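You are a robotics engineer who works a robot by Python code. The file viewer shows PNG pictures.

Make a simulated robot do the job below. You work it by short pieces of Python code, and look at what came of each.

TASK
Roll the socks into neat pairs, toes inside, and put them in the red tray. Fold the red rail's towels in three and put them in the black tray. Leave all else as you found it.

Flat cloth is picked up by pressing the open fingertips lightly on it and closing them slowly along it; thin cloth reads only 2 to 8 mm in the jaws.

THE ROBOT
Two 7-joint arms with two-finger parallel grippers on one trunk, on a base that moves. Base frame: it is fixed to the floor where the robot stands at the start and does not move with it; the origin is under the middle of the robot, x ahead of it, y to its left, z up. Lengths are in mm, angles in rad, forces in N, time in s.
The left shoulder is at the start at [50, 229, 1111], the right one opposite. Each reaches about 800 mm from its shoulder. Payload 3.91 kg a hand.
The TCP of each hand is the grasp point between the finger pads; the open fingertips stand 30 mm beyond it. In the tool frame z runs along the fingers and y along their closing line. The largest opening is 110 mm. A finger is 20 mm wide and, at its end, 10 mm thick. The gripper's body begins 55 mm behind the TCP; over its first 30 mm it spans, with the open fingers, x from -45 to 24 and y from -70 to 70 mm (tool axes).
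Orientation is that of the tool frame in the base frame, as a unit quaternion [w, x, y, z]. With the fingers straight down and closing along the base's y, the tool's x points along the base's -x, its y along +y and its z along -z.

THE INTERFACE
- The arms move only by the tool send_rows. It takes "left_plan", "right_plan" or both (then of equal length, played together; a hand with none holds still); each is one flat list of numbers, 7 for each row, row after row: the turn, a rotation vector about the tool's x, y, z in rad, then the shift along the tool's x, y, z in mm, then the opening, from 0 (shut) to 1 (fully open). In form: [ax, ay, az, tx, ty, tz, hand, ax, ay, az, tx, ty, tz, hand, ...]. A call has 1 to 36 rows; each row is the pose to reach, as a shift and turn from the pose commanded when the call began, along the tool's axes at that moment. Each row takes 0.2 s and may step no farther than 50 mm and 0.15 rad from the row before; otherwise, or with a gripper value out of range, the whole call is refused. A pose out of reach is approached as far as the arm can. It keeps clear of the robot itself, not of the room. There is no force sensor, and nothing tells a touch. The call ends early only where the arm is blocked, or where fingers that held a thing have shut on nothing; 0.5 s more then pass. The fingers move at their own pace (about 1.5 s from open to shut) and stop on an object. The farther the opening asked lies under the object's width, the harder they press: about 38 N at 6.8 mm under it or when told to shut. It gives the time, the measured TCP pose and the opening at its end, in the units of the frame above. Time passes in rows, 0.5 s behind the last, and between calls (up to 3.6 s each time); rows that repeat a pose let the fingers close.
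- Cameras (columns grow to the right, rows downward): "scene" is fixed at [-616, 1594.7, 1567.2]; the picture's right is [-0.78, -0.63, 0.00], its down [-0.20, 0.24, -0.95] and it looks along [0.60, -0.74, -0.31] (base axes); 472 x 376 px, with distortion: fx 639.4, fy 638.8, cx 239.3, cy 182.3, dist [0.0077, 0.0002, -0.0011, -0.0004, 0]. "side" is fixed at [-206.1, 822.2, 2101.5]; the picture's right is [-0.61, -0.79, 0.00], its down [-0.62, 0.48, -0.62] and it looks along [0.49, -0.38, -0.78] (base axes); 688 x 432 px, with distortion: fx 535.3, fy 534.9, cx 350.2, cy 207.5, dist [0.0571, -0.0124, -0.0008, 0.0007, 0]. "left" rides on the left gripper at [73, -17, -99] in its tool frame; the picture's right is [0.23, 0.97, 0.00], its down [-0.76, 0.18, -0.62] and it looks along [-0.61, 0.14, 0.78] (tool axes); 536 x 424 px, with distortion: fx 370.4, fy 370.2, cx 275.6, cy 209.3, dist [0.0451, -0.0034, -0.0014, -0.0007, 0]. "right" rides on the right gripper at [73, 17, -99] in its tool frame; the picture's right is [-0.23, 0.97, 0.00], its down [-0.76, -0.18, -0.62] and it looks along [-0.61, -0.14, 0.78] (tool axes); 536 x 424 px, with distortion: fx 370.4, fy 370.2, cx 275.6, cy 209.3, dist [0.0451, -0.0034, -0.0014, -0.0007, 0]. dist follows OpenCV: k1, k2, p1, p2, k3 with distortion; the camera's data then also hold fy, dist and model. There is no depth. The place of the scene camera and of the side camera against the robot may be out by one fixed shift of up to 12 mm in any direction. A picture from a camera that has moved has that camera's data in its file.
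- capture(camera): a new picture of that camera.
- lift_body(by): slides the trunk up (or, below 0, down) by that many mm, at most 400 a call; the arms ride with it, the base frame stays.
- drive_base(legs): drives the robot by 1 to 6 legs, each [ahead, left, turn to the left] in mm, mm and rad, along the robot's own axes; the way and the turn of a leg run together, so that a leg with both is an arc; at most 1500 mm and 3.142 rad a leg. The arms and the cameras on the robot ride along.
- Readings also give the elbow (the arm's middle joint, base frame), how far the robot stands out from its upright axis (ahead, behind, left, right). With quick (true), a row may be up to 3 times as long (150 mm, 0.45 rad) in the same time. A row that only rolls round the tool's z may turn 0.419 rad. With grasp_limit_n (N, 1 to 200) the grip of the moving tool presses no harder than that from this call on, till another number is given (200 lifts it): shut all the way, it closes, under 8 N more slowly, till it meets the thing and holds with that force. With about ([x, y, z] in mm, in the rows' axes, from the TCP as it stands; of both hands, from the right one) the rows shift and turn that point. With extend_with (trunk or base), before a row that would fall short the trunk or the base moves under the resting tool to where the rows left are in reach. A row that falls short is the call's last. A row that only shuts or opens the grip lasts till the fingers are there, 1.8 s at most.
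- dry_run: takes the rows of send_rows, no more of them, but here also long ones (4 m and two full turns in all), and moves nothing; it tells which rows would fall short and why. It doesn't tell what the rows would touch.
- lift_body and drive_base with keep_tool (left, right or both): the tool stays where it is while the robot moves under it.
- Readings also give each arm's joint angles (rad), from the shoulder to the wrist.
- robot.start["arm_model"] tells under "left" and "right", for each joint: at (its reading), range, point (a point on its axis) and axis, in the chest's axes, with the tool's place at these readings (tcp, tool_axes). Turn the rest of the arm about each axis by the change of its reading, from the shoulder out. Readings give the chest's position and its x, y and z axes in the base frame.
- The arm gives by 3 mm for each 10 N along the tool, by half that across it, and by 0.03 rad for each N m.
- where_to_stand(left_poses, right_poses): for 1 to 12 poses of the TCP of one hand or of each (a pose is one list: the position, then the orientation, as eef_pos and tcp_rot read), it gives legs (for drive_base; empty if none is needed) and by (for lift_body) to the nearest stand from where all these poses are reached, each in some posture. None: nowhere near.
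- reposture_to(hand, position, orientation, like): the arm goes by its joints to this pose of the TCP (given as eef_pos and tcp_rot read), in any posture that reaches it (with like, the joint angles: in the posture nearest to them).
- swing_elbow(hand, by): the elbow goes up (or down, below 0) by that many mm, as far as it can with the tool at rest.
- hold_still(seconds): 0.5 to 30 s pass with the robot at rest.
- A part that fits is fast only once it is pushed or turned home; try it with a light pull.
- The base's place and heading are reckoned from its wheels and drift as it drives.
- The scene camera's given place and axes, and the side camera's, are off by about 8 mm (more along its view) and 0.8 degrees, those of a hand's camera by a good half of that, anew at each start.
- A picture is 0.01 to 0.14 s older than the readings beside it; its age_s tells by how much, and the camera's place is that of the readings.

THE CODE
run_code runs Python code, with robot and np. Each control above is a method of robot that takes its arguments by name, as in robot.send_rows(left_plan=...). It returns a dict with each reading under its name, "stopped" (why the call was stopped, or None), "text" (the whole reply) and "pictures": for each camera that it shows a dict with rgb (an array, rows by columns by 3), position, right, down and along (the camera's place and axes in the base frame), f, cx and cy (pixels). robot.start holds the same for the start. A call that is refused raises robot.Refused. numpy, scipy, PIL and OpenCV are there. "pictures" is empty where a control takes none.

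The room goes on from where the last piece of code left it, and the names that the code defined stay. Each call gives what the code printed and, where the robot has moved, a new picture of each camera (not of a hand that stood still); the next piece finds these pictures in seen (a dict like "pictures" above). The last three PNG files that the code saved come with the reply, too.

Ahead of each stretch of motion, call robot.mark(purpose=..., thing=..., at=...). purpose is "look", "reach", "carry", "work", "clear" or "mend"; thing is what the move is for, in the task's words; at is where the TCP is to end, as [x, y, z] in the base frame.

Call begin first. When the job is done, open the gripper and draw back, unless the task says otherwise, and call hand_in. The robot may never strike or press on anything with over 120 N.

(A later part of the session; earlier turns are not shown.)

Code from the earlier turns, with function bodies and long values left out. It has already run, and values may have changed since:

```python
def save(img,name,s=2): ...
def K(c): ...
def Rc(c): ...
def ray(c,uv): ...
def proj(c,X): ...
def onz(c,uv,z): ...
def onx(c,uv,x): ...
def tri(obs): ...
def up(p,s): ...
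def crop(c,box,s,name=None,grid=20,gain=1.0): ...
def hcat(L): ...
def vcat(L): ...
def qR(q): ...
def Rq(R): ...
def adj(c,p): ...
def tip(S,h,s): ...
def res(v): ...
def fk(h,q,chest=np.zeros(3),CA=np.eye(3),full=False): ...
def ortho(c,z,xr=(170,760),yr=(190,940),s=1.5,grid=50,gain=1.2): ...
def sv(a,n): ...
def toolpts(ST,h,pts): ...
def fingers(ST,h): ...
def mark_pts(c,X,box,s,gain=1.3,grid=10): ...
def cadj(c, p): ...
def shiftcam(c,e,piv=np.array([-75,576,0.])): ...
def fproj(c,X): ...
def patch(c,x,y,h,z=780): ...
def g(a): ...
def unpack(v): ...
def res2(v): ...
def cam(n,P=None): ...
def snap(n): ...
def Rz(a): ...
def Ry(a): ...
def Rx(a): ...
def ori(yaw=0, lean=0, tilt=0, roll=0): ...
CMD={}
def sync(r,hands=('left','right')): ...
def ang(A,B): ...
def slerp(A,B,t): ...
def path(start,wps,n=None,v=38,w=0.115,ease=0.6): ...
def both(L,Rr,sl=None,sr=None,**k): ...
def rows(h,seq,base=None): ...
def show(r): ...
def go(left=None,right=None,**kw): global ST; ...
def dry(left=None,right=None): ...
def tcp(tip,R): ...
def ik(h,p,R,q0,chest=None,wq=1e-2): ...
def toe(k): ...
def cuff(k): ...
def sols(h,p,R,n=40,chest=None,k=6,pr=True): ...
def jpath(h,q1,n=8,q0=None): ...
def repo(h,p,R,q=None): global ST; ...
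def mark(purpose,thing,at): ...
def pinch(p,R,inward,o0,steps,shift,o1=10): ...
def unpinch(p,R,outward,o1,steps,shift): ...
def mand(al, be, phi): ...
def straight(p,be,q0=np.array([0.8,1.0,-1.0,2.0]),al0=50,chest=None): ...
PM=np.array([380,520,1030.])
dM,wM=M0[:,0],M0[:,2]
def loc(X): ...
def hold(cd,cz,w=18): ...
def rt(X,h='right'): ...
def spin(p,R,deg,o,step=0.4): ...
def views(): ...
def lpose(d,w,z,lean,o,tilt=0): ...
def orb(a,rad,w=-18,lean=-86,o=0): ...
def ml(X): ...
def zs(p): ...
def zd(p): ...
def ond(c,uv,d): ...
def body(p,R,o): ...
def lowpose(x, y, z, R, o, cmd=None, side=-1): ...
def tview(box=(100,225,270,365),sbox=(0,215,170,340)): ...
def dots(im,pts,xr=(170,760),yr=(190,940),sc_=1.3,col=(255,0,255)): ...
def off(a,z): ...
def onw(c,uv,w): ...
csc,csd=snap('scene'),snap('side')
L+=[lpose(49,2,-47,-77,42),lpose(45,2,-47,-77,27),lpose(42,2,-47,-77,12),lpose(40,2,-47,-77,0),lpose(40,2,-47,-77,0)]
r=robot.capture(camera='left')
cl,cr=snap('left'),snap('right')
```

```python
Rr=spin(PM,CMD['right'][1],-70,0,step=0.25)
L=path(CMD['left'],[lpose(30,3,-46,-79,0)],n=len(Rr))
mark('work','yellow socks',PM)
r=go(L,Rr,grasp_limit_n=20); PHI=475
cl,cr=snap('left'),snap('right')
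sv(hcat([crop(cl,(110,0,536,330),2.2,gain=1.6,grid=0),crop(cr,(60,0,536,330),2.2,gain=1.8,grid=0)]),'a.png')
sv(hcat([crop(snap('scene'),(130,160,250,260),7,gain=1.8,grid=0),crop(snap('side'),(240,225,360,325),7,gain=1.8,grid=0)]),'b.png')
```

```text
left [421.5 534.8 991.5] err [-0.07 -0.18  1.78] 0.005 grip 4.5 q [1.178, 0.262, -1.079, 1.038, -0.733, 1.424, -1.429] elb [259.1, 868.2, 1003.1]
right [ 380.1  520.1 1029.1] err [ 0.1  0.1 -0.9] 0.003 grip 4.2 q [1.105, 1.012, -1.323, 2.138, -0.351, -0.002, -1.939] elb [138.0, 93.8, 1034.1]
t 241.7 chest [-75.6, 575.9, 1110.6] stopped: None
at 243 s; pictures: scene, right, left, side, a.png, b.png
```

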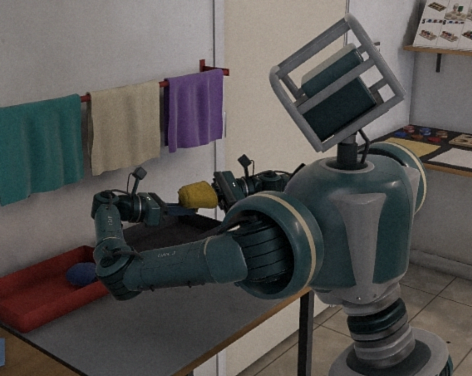

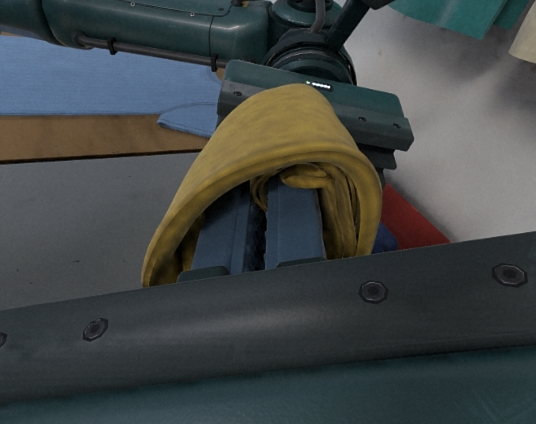

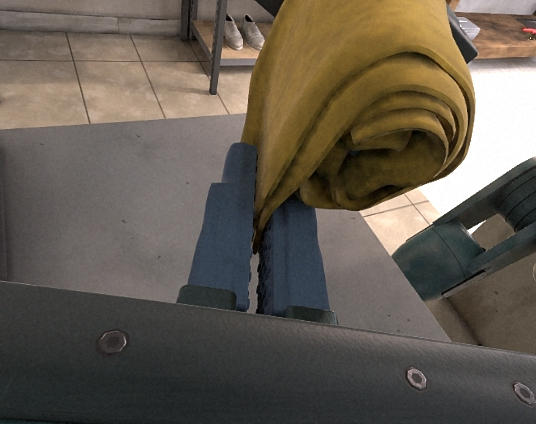

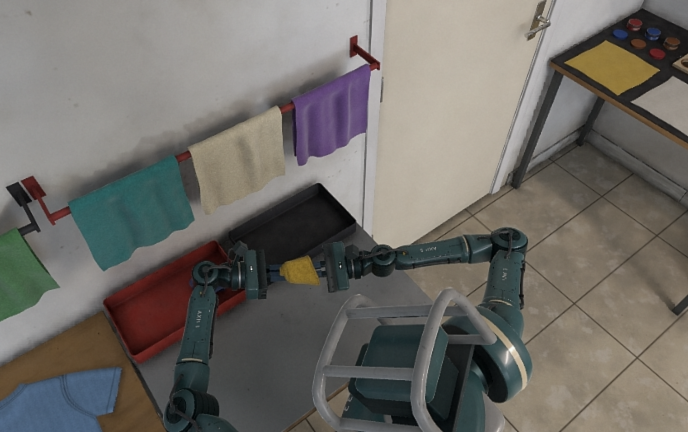

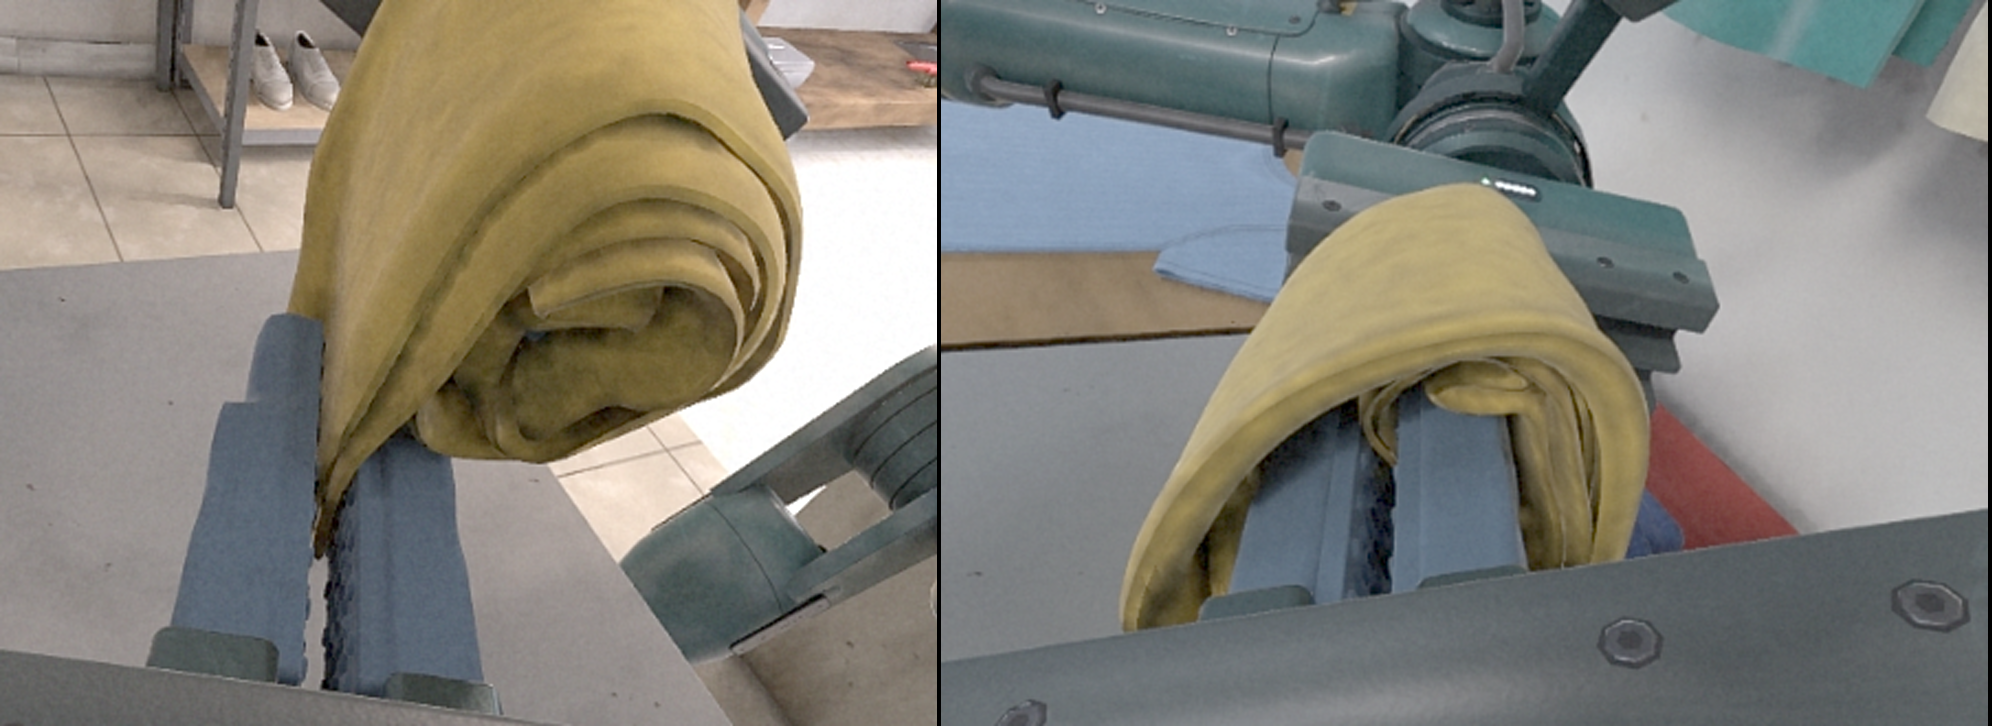

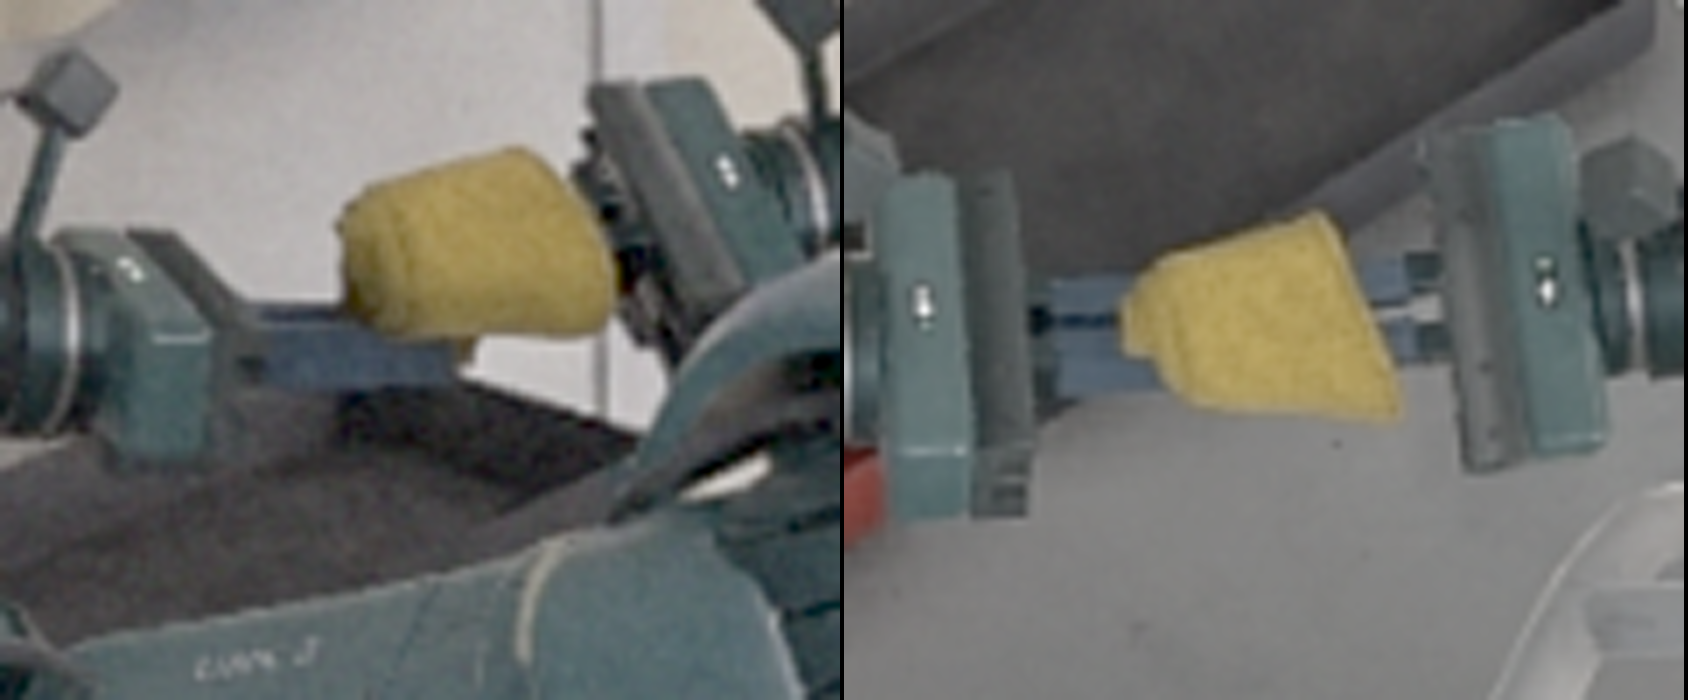

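```python
L=path(CMD['left'],[lpose(38,4,-35,-80,0),lpose(41,4,-26,-81,0)],n=4)
Rr=spin(PM,CMD['right'][1],-12,0,step=0.053); print(len(Rr))
L+=[lpose(42,4,-26,-81,12),lpose(43,6,-26,-81,22),lpose(45,14,-26,-80,30)]
Rr+=[Rr[-1]]*3
L2=path(L[-1],[lpose(46,45,-18,-78,34),lpose(40,78,0,-70,34)],n=5)
L+=L2; Rr+=[Rr[-1]]*5
mark('work','yellow socks',L[3][0])
r=go(L,Rr,grasp_limit_n=20); PHI=487
cl,cr=snap('left'),snap('right')
sv(hcat([crop(cl,(110,0,536,330),2.2,gain=1.6,grid=0),crop(cr,(60,0,536,330),2.2,gain=1.8,grid=0)]),'a.png')
sv(hcat([crop(snap('scene'),(130,160,250,260),7,gain=1.8,grid=0),crop(snap('side'),(240,225,360,325),7,gain=1.8,grid=0)]),'b.png')
```

```text
4
left [ 464.3  596.  1040.4] err [-0.11  0.17  0.14] 0.006 grip 33.6 q [1.375, 0.279, -1.089, 0.836, -0.777, 1.635, -1.4] elb [272.9, 872.9, 1061.0]
right [ 380.   519.8 1029.7] err [ 0.  -0.2 -0.3] 0.003 grip 4.2 q [1.11, 1.016, -1.325, 2.14, -0.461, -0.003, -2.035] elb [137.1, 94.0, 1035.0]
t 250.2 chest [-75.6, 575.9, 1110.6] stopped: None
at 250 s; pictures: scene, right, left, side, a.png, b.png
```

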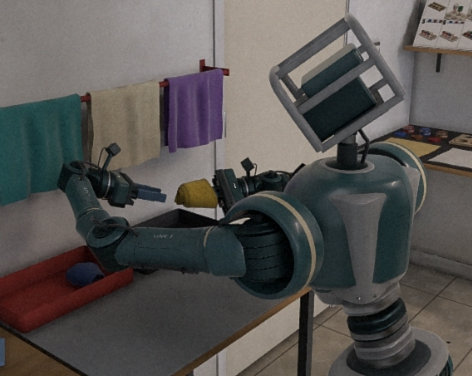

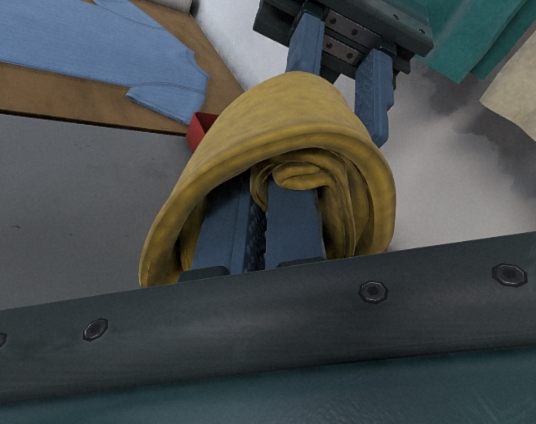

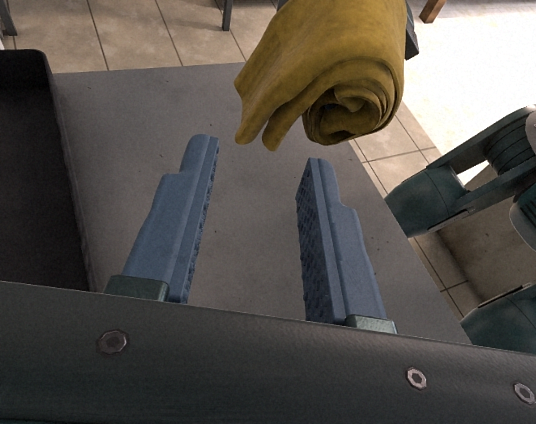

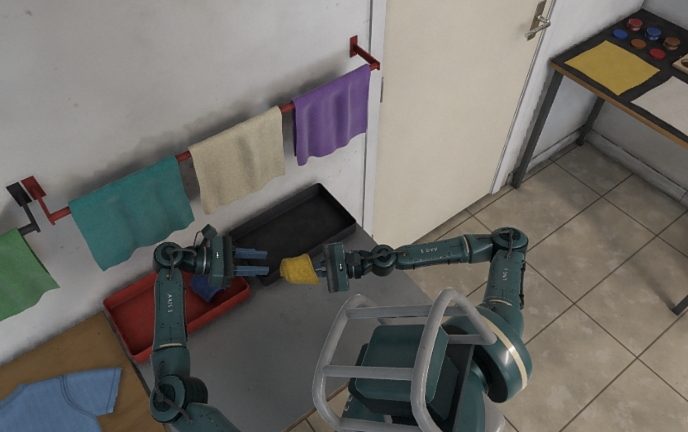

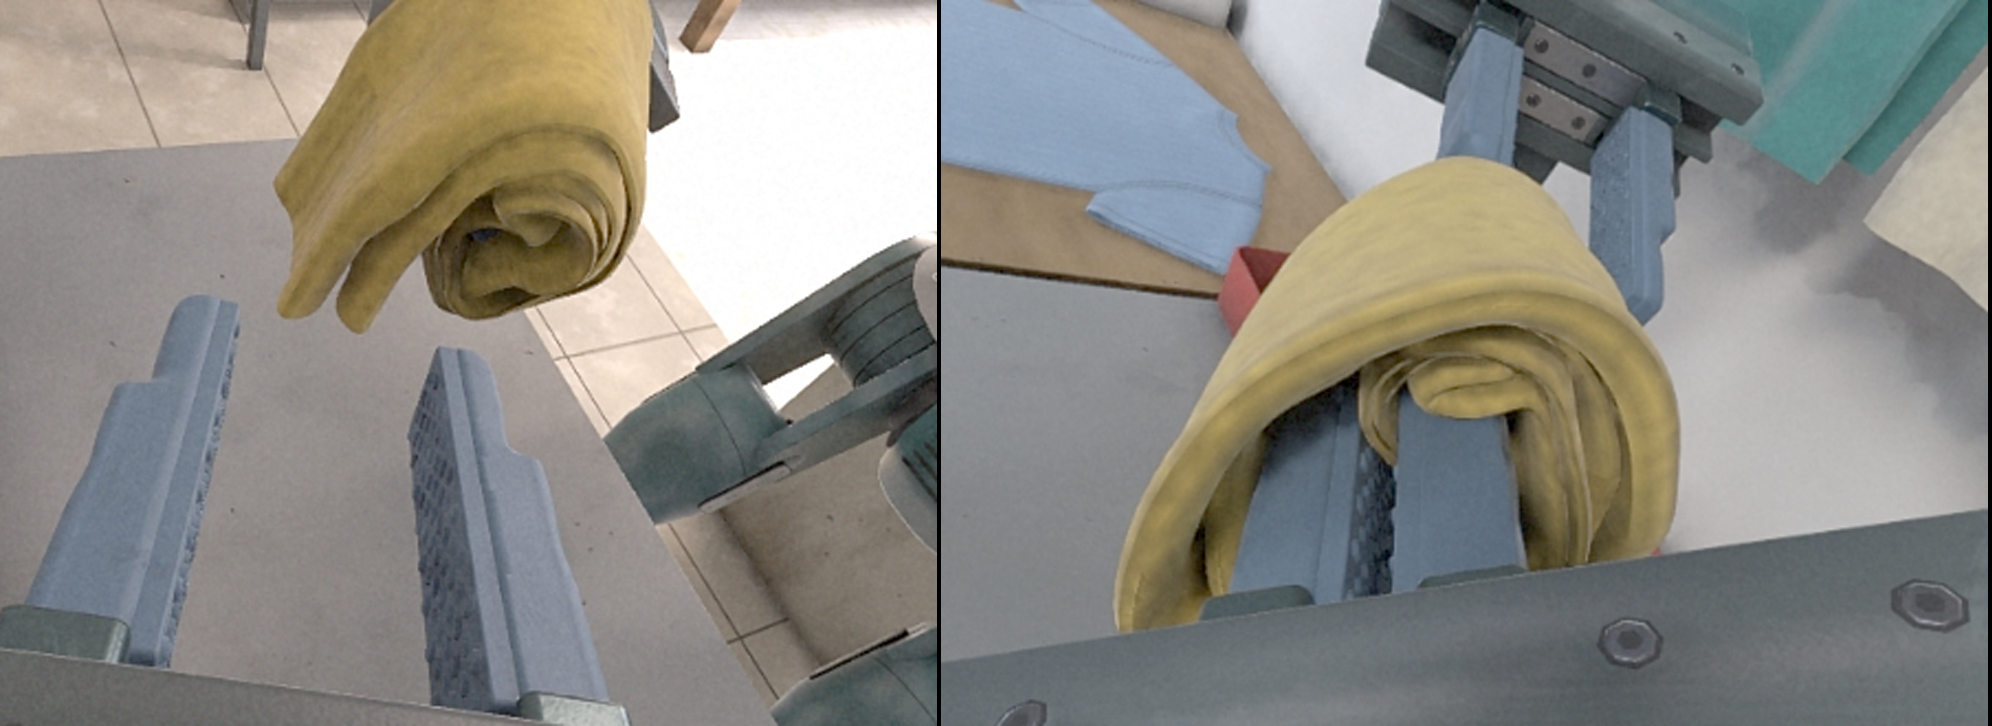

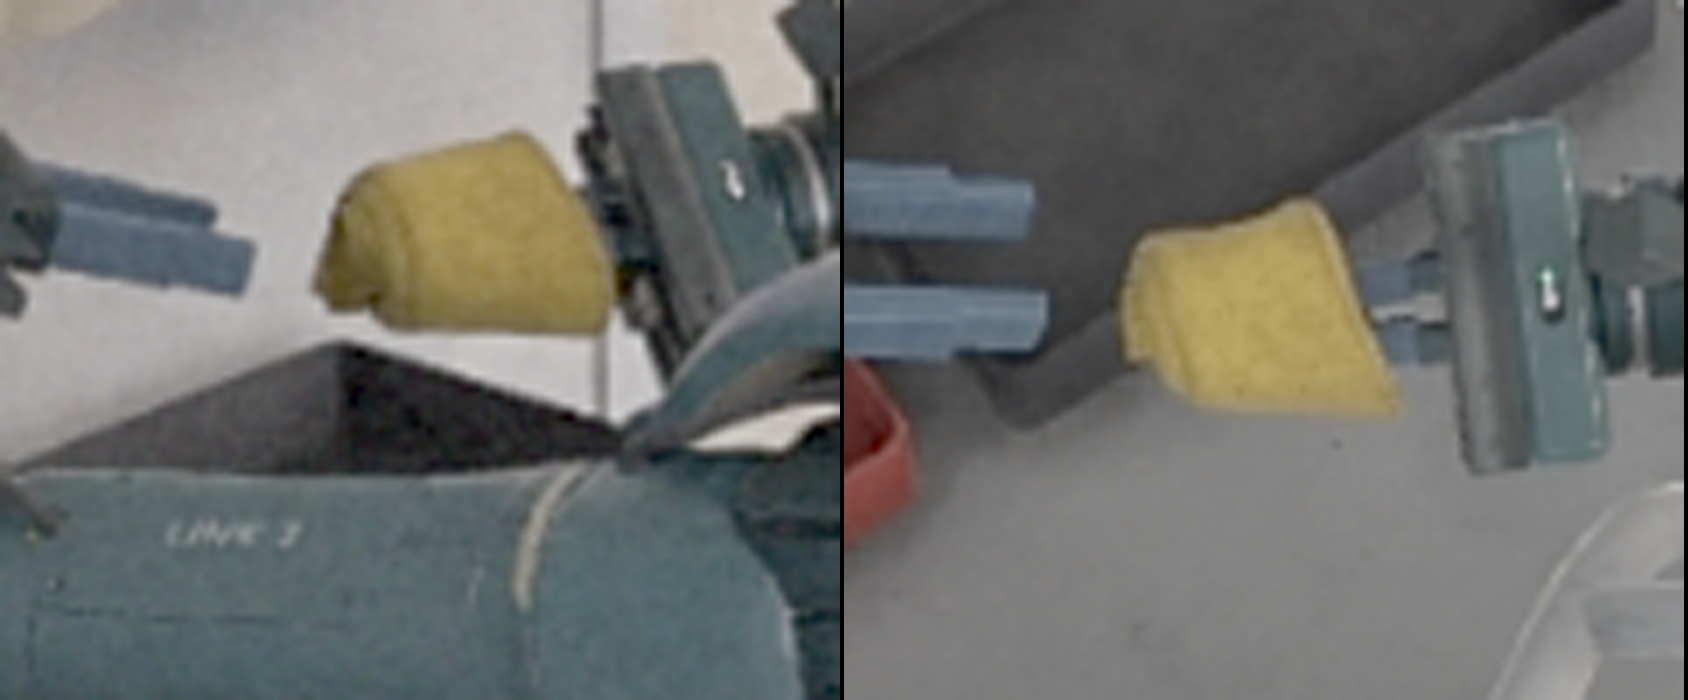

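```python
csc,csd=snap('scene'),snap('side')
def ondp(c,uv,dd):
    d=ray(c,uv); t=(dd-(c['position']-PM)@dM)/(d@dM); return ml(c['position']+t*d)
sv(hcat([crop(cl,(220,0,430,170),4,gain=1.6),crop(csc,(165,165,235,225),8,gain=1.8,grid=10),crop(csd,(270,240,340,300),8,gain=1.8,grid=10)]),'a.png')
for uv in ((236,142),(272,150),(304,125),(330,145),(403,85),(355,58),(348,105)): print('L',uv,onw(cl,uv,45).round(0),onw(cl,uv,52).round(0))
print('L',onw(cl,(234,82),0).round(0),onw(cl,(234,82),-8).round(0))
for uv in ((203,179),(217,197),(216,207),(185,206),(180,185),(177,192),(175,201)): print('scene',uv,ondp(csc,uv,0).round(0),ondp(csc,uv,-25).round(0))
for uv in ((307,254),(319,284),(281,261),(280,275),(290,283),(313,268)): print('side',uv,ml(onz(csd,uv,1030)).round(0),ml(onz(csd,uv,1055)).round(0))
```

```text
L (236, 142) [ 51.  45. -25.] [ 51.  52. -17.]
L (272, 150) [ 32.  45. -26.] [ 34.  52. -18.]
L (304, 125) [22. 45. -4.] [24. 52.  3.]
L (330, 145) [  6.  45. -13.] [ 9. 52. -6.]
L (403, 85) [-9. 45. 28.] [-6. 52. 33.]
L (355, 58) [14. 45. 34.] [16. 52. 39.]
L (348, 105) [ 7. 45. 13.] [10. 52. 18.]
L [ 58.   0. -28.] [ 58.  -8. -35.]
scene (203, 179) [  0. -11.  39.] [-25.  -2.  48.]
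scene (217, 197) [  0. -47. -13.] [-25. -37.  -3.]
scene (216, 207) [  0. -44. -39.] [-25. -35. -28.]
scene (185, 206) [  0.  36. -24.] [-25.  45. -14.]
scene (180, 185) [ 0. 48. 31.] [-25.  56.  41.]
scene (177, 192) [ 0. 56. 15.] [-25.  64.  24.]
scene (175, 201) [ 0. 61. -8.] [-25.  69.   2.]
side (307, 254) [ 45. -17.   0.] [ 29. -17.  25.]
side (319, 284) [-40. -35.   0.] [-55. -34.  25.]
side (281, 261) [36. 45.  0.] [20. 44. 25.]
side (280, 275) [-2. 51.  0.] [-17.  50.  25.]
side (290, 283) [-27.  30.   0.] [-42.  30.  25.]
side (313, 268) [  4. -27.   0.] [-11. -26.  25.]
at 250 s; pictures: a.png
```

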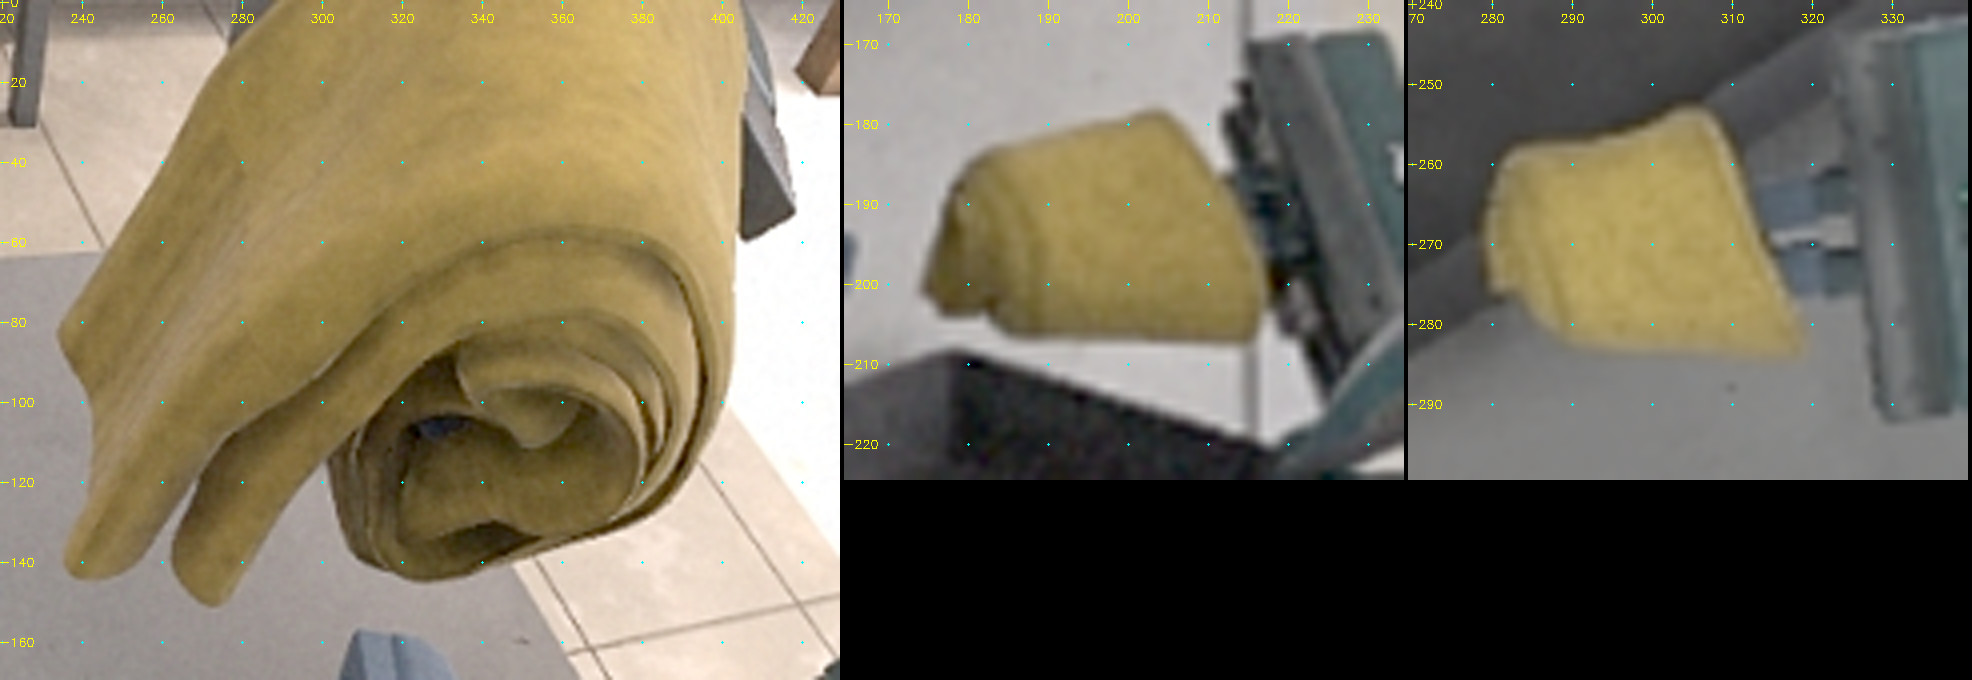

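```python
L=path(CMD['left'],[lpose(32,72,42,-52,30,-2),lpose(18,25,72,-24,27,-5),lpose(11,-26,66,-8,26,-7),lpose(8,-35,42,-6,26,-7)],w=0.112)
n=len(L); print(n)
R0=CMD['right'][1]
Rr=[(PM,R0@Rz(-45*min(1,(k+1)/8)),0) for k in range(n)]
r=dry(L,Rr)
if 'every row' in r['text']:
    mark('reach','yellow roll',L[-1][0])
    r=go(L,Rr); PHI=532
    cl,cr=snap('left'),snap('right')
    sv(hcat([crop(cl,(60,0,480,330),2.2,gain=1.6,grid=0),crop(cr,(60,0,536,330),2.2,gain=1.8,grid=0)]),'a.png')
    sv(hcat([crop(snap('scene'),(130,130,250,230),7,gain=1.8,grid=0),crop(snap('side'),(240,215,360,315),7,gain=1.8,grid=0)]),'b.png')
```

```text
12
every row is in reach
left [ 375.8  486.  1101.5] err [ 0.14 -0.33 -0.11] 0.006 grip 27.6 q [1.918, -0.131, -1.485, 0.935, -1.148, 1.841, -0.902] elb [259.9, 744.1, 1215.0]
right [ 379.9  519.8 1029.6] err [-0.1 -0.2 -0.4] 0.002 grip 4.2 q [1.119, 1.016, -1.333, 2.14, -0.876, -0.002, -2.402] elb [137.9, 93.9, 1036.0]
t 253.1 chest [-75.8, 575.9, 1109.9] stopped: None
at 254 s; pictures: scene, right, left, side, a.png, b.png
```

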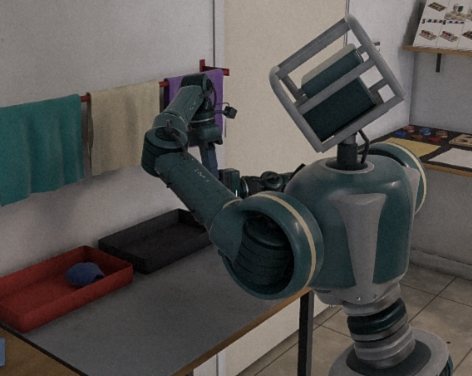

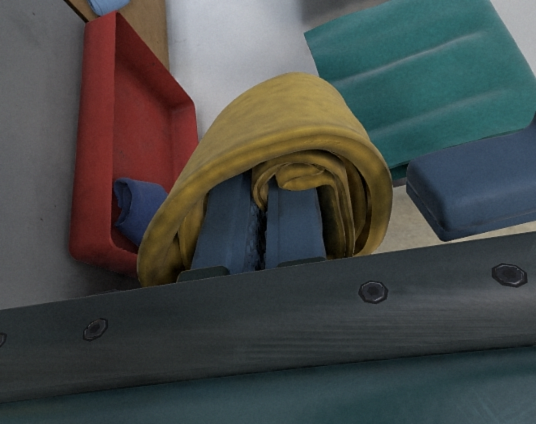

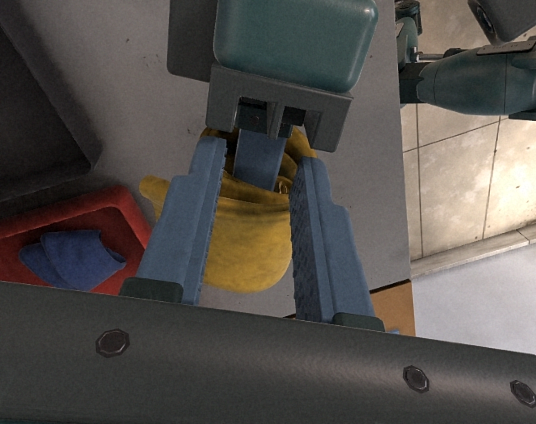

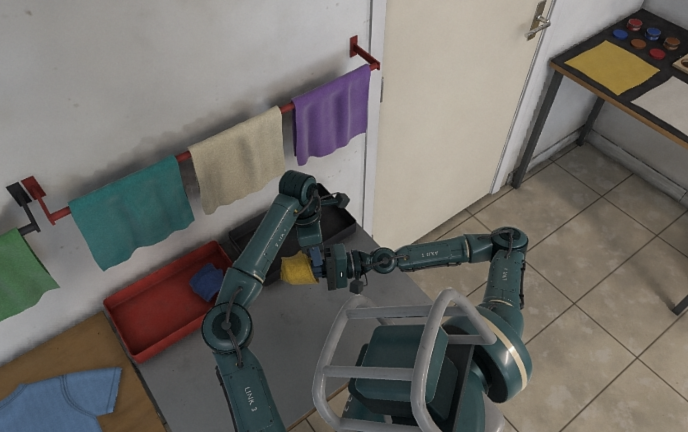

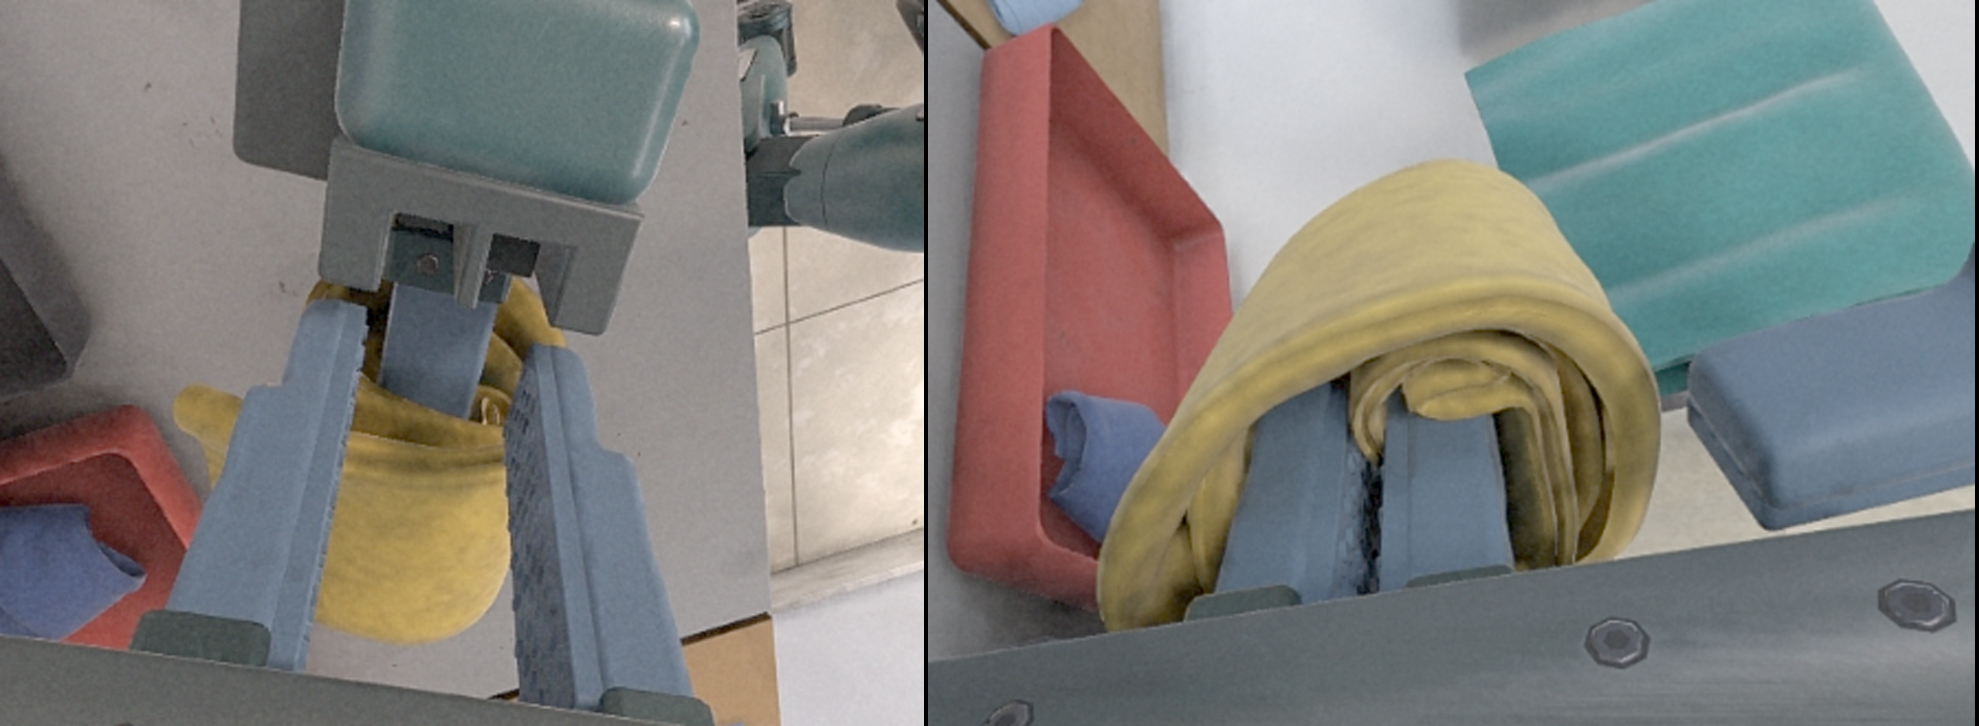

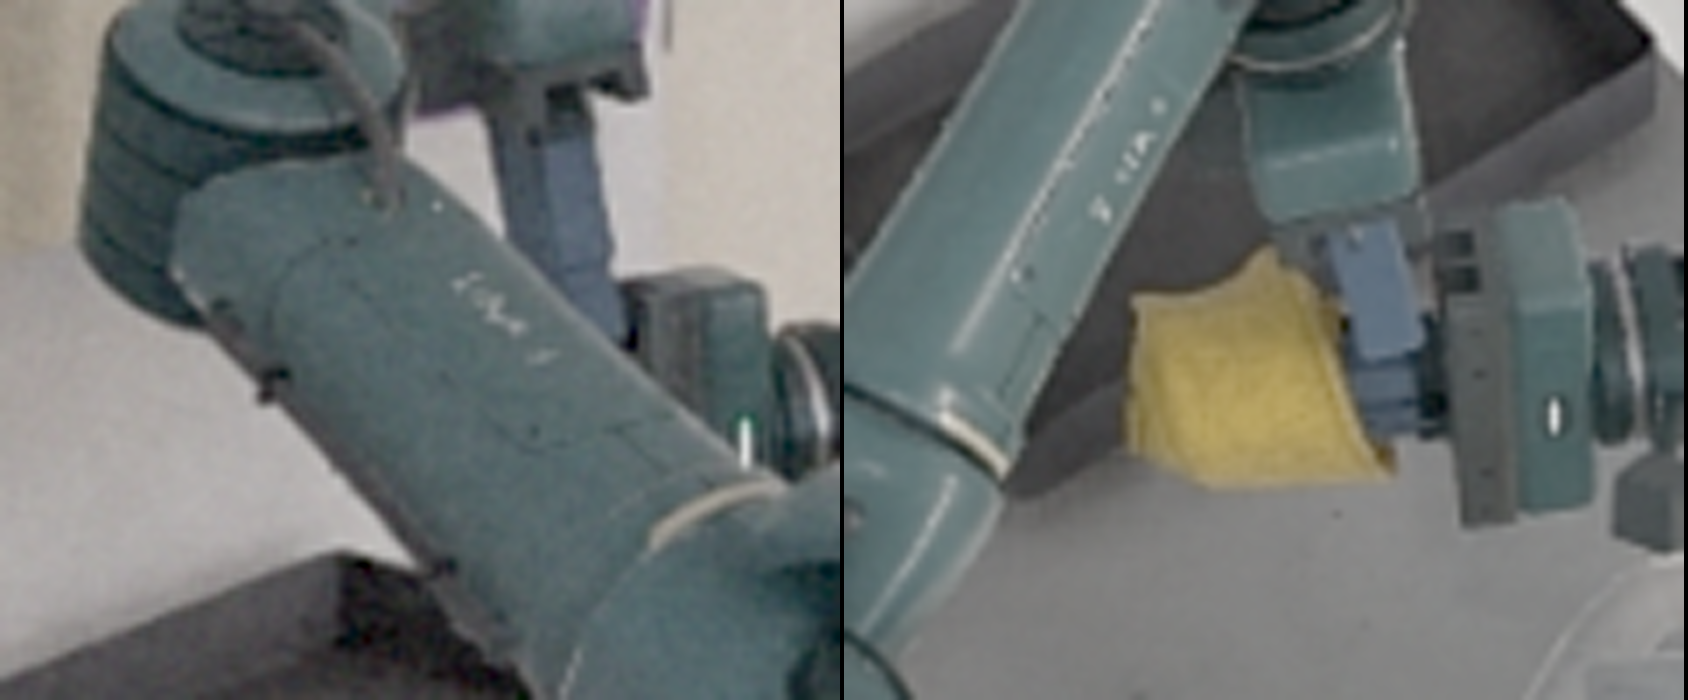

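```python
for uv in ((235,175),(273.6,188.6),(240,131),(285,140)): print(uv,[ml(onz(cl,uv,1030+z)).round(1) for z in (14,17,20)])
for uv in ((225,140),(300,158)): print('tip',uv,ml(onz(cl,uv,1030+42)).round(1))
for uv in ((140,182),(150,176)): print('cuff',uv,[ml(onz(cl,uv,1030+z)).round(1) for z in (-15,0,15)])
```

```text
(235, 175) [array([ 13.7, -16. ,  14. ]), array([ 14.2, -17.6,  17. ]), array([ 14.6, -19.2,  20. ])]
(273.6, 188.6) [array([ -6.5, -10.9,  14. ]), array([ -5.7, -12.6,  17. ]), array([ -4.8, -14.3,  20. ])]
(240, 131) [array([ 15. , -38.2,  14. ]), array([ 15.4, -39.4,  17. ]), array([ 15.8, -40.6,  20. ])]
(285, 140) [array([ -6.2, -37.2,  14. ]), array([ -5.4, -38.4,  17. ]), array([ -4.6, -39.5,  20. ])]
tip (225, 140) [ 23.7 -44.9  42. ]
tip (300, 158) [ -6.3 -41.8  42. ]
cuff (140, 182) [array([ 60.1,  10.9, -15. ]), array([58.1,  2. ,  0. ]), array([56.2, -6.9, 15. ])]
cuff (150, 176) [array([ 55. ,   6.5, -15. ]), array([53.5, -2.1,  0. ]), array([ 52. , -10.7,  15. ])]
at 254 s; pictures: none, as the robot has not moved
```

```python
RM=CMD['right'][1]
L=path(CMD['left'],[lpose(4,-36,15,-6,25,-7),lpose(-1,-36,-20,-6,25,-7)],n=5)
Rr=[(PM,RM,0)]*3+[(PM,RM,9.5)]*2
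L+=path(L[-1],[lpose(-1,2,-21,-6,25,-7)],n=8,ease=0.4)
Rr+=[(PM,RM,9.5)]*8
mark('work','yellow roll',L[-1][0])
r=go(L,Rr,grasp_limit_n=20)
cl,cr=snap('left'),snap('right')
sv(hcat([crop(cl,(60,0,480,330),2.2,gain=1.6,grid=0),crop(cr,(60,0,536,330),2.2,gain=1.8,grid=0)]),'a.png')
sv(hcat([crop(snap('scene'),(130,130,250,230),7,gain=1.8,grid=0),crop(snap('side'),(240,215,360,315),7,gain=1.8,grid=0)]),'b.png')
```

```text
left [ 384.6  522.9 1038.8] err [-0.11 -0.41  0.19] 0.007 grip 24.8 q [1.806, 0.024, -1.536, 1.157, -1.208, 1.737, -0.885] elb [275.9, 791.9, 1183.1]
right [ 380.2  520.1 1030. ] err [0.2 0.1 0. ] 0.003 grip 9.4 q [1.127, 1.016, -1.34, 2.14, -0.874, -0.005, -2.4] elb [138.0, 94.0, 1036.9]
t 257.1 chest [-75.7, 575.9, 1109.9] stopped: None
at 257 s; pictures: scene, right, left, side, a.png, b.png
```

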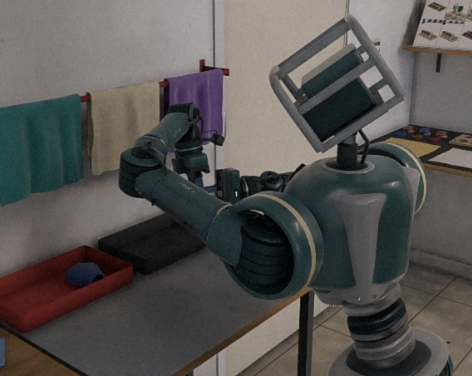

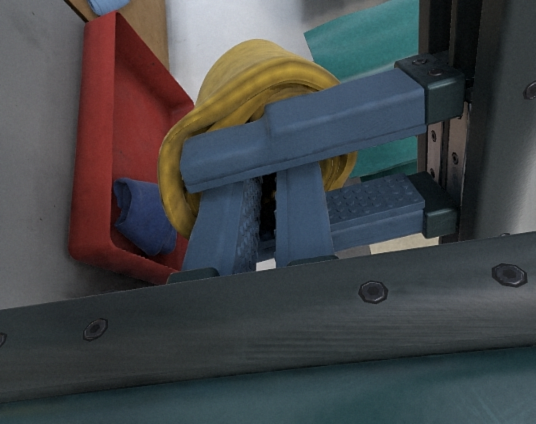

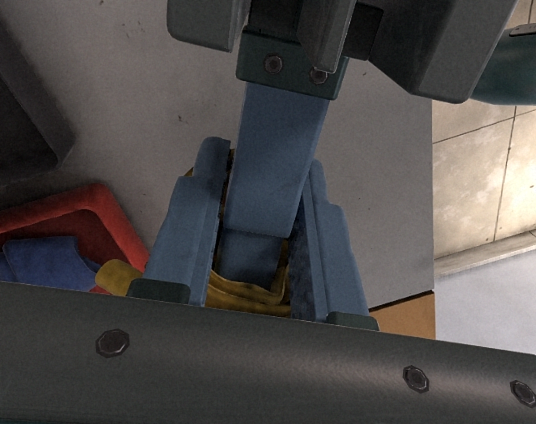

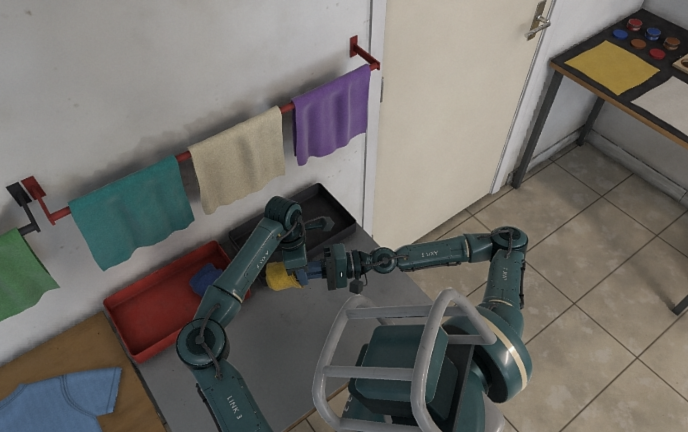

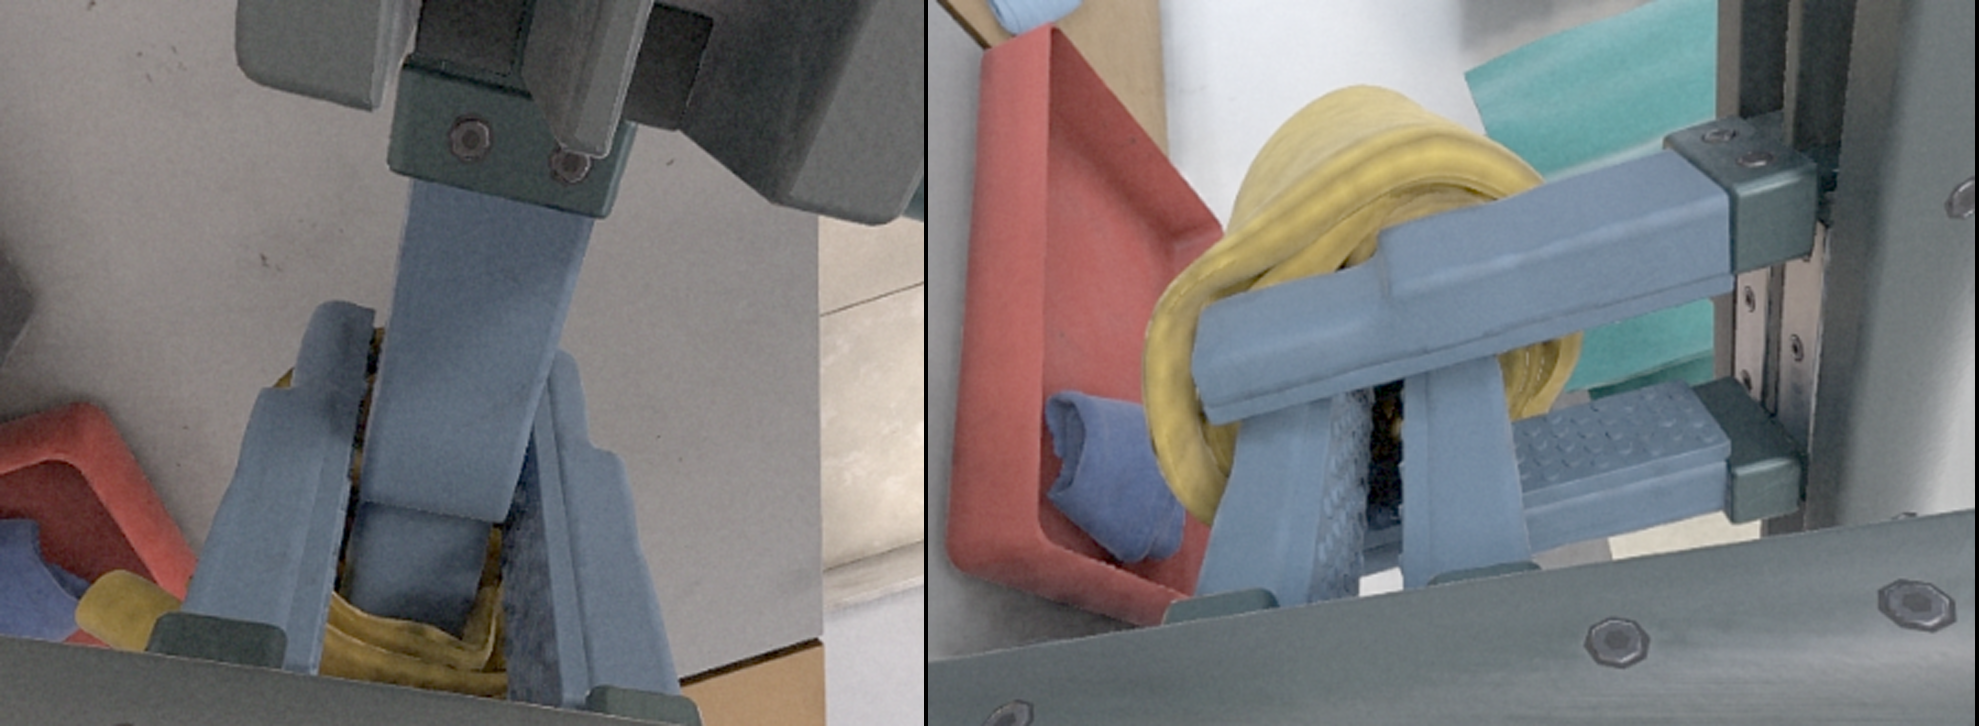

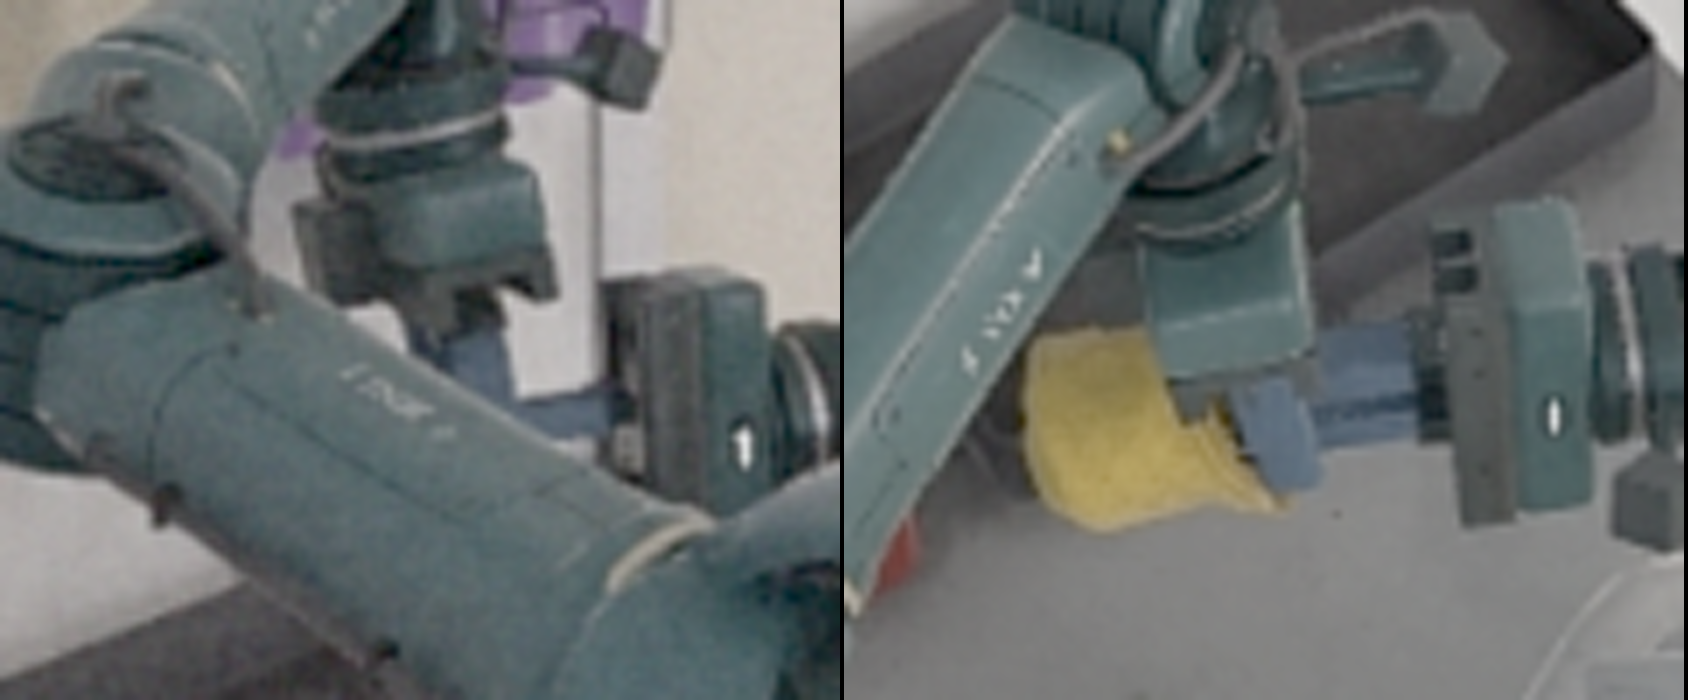

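```python
for uv,z in (((258,233),19),((260,288),15),((230,275),15),((255,303),24),((98,275),0),((98,275),-15)): print(uv,z,ml(onz(cl,uv,1030+z)).round(1))
csd=snap('side')
for uv in ((266,265),(266,276),(276,290),(289,287),(302,287),(275,262)): print('side',uv,ml(onz(csd,uv,1030)).round(0),ml(onz(csd,uv,1010)).round(0))
sv(hcat([crop(cl,(80,180,340,330),4,gain=2),crop(cr,(140,20,380,280),3,gain=2)]),'a.png')
```

```text
(258, 233) 19 [ 3.9  4.  19. ]
(260, 288) 15 [-2.5 31.3 15. ]
(230, 275) 15 [ 9.1 25.7 15. ]
(255, 303) 24 [ 0.7 29.2 24. ]
(98, 275) 0 [54.2 43.   0. ]
(98, 275) -15 [ 58.   57.6 -15. ]
side (266, 265) [31. 81.  0.] [ 44.  82. -20.]
side (266, 276) [ 1. 83.  0.] [ 13.  84. -20.]
side (276, 290) [-40.  63.   0.] [-28.  64. -20.]
side (289, 287) [-37.  34.   0.] [-25.  34. -20.]
side (302, 287) [-42.   4.   0.] [-30.   4. -20.]
side (275, 262) [36. 59.  0.] [ 49.  60. -20.]
at 257 s; pictures: a.png
```

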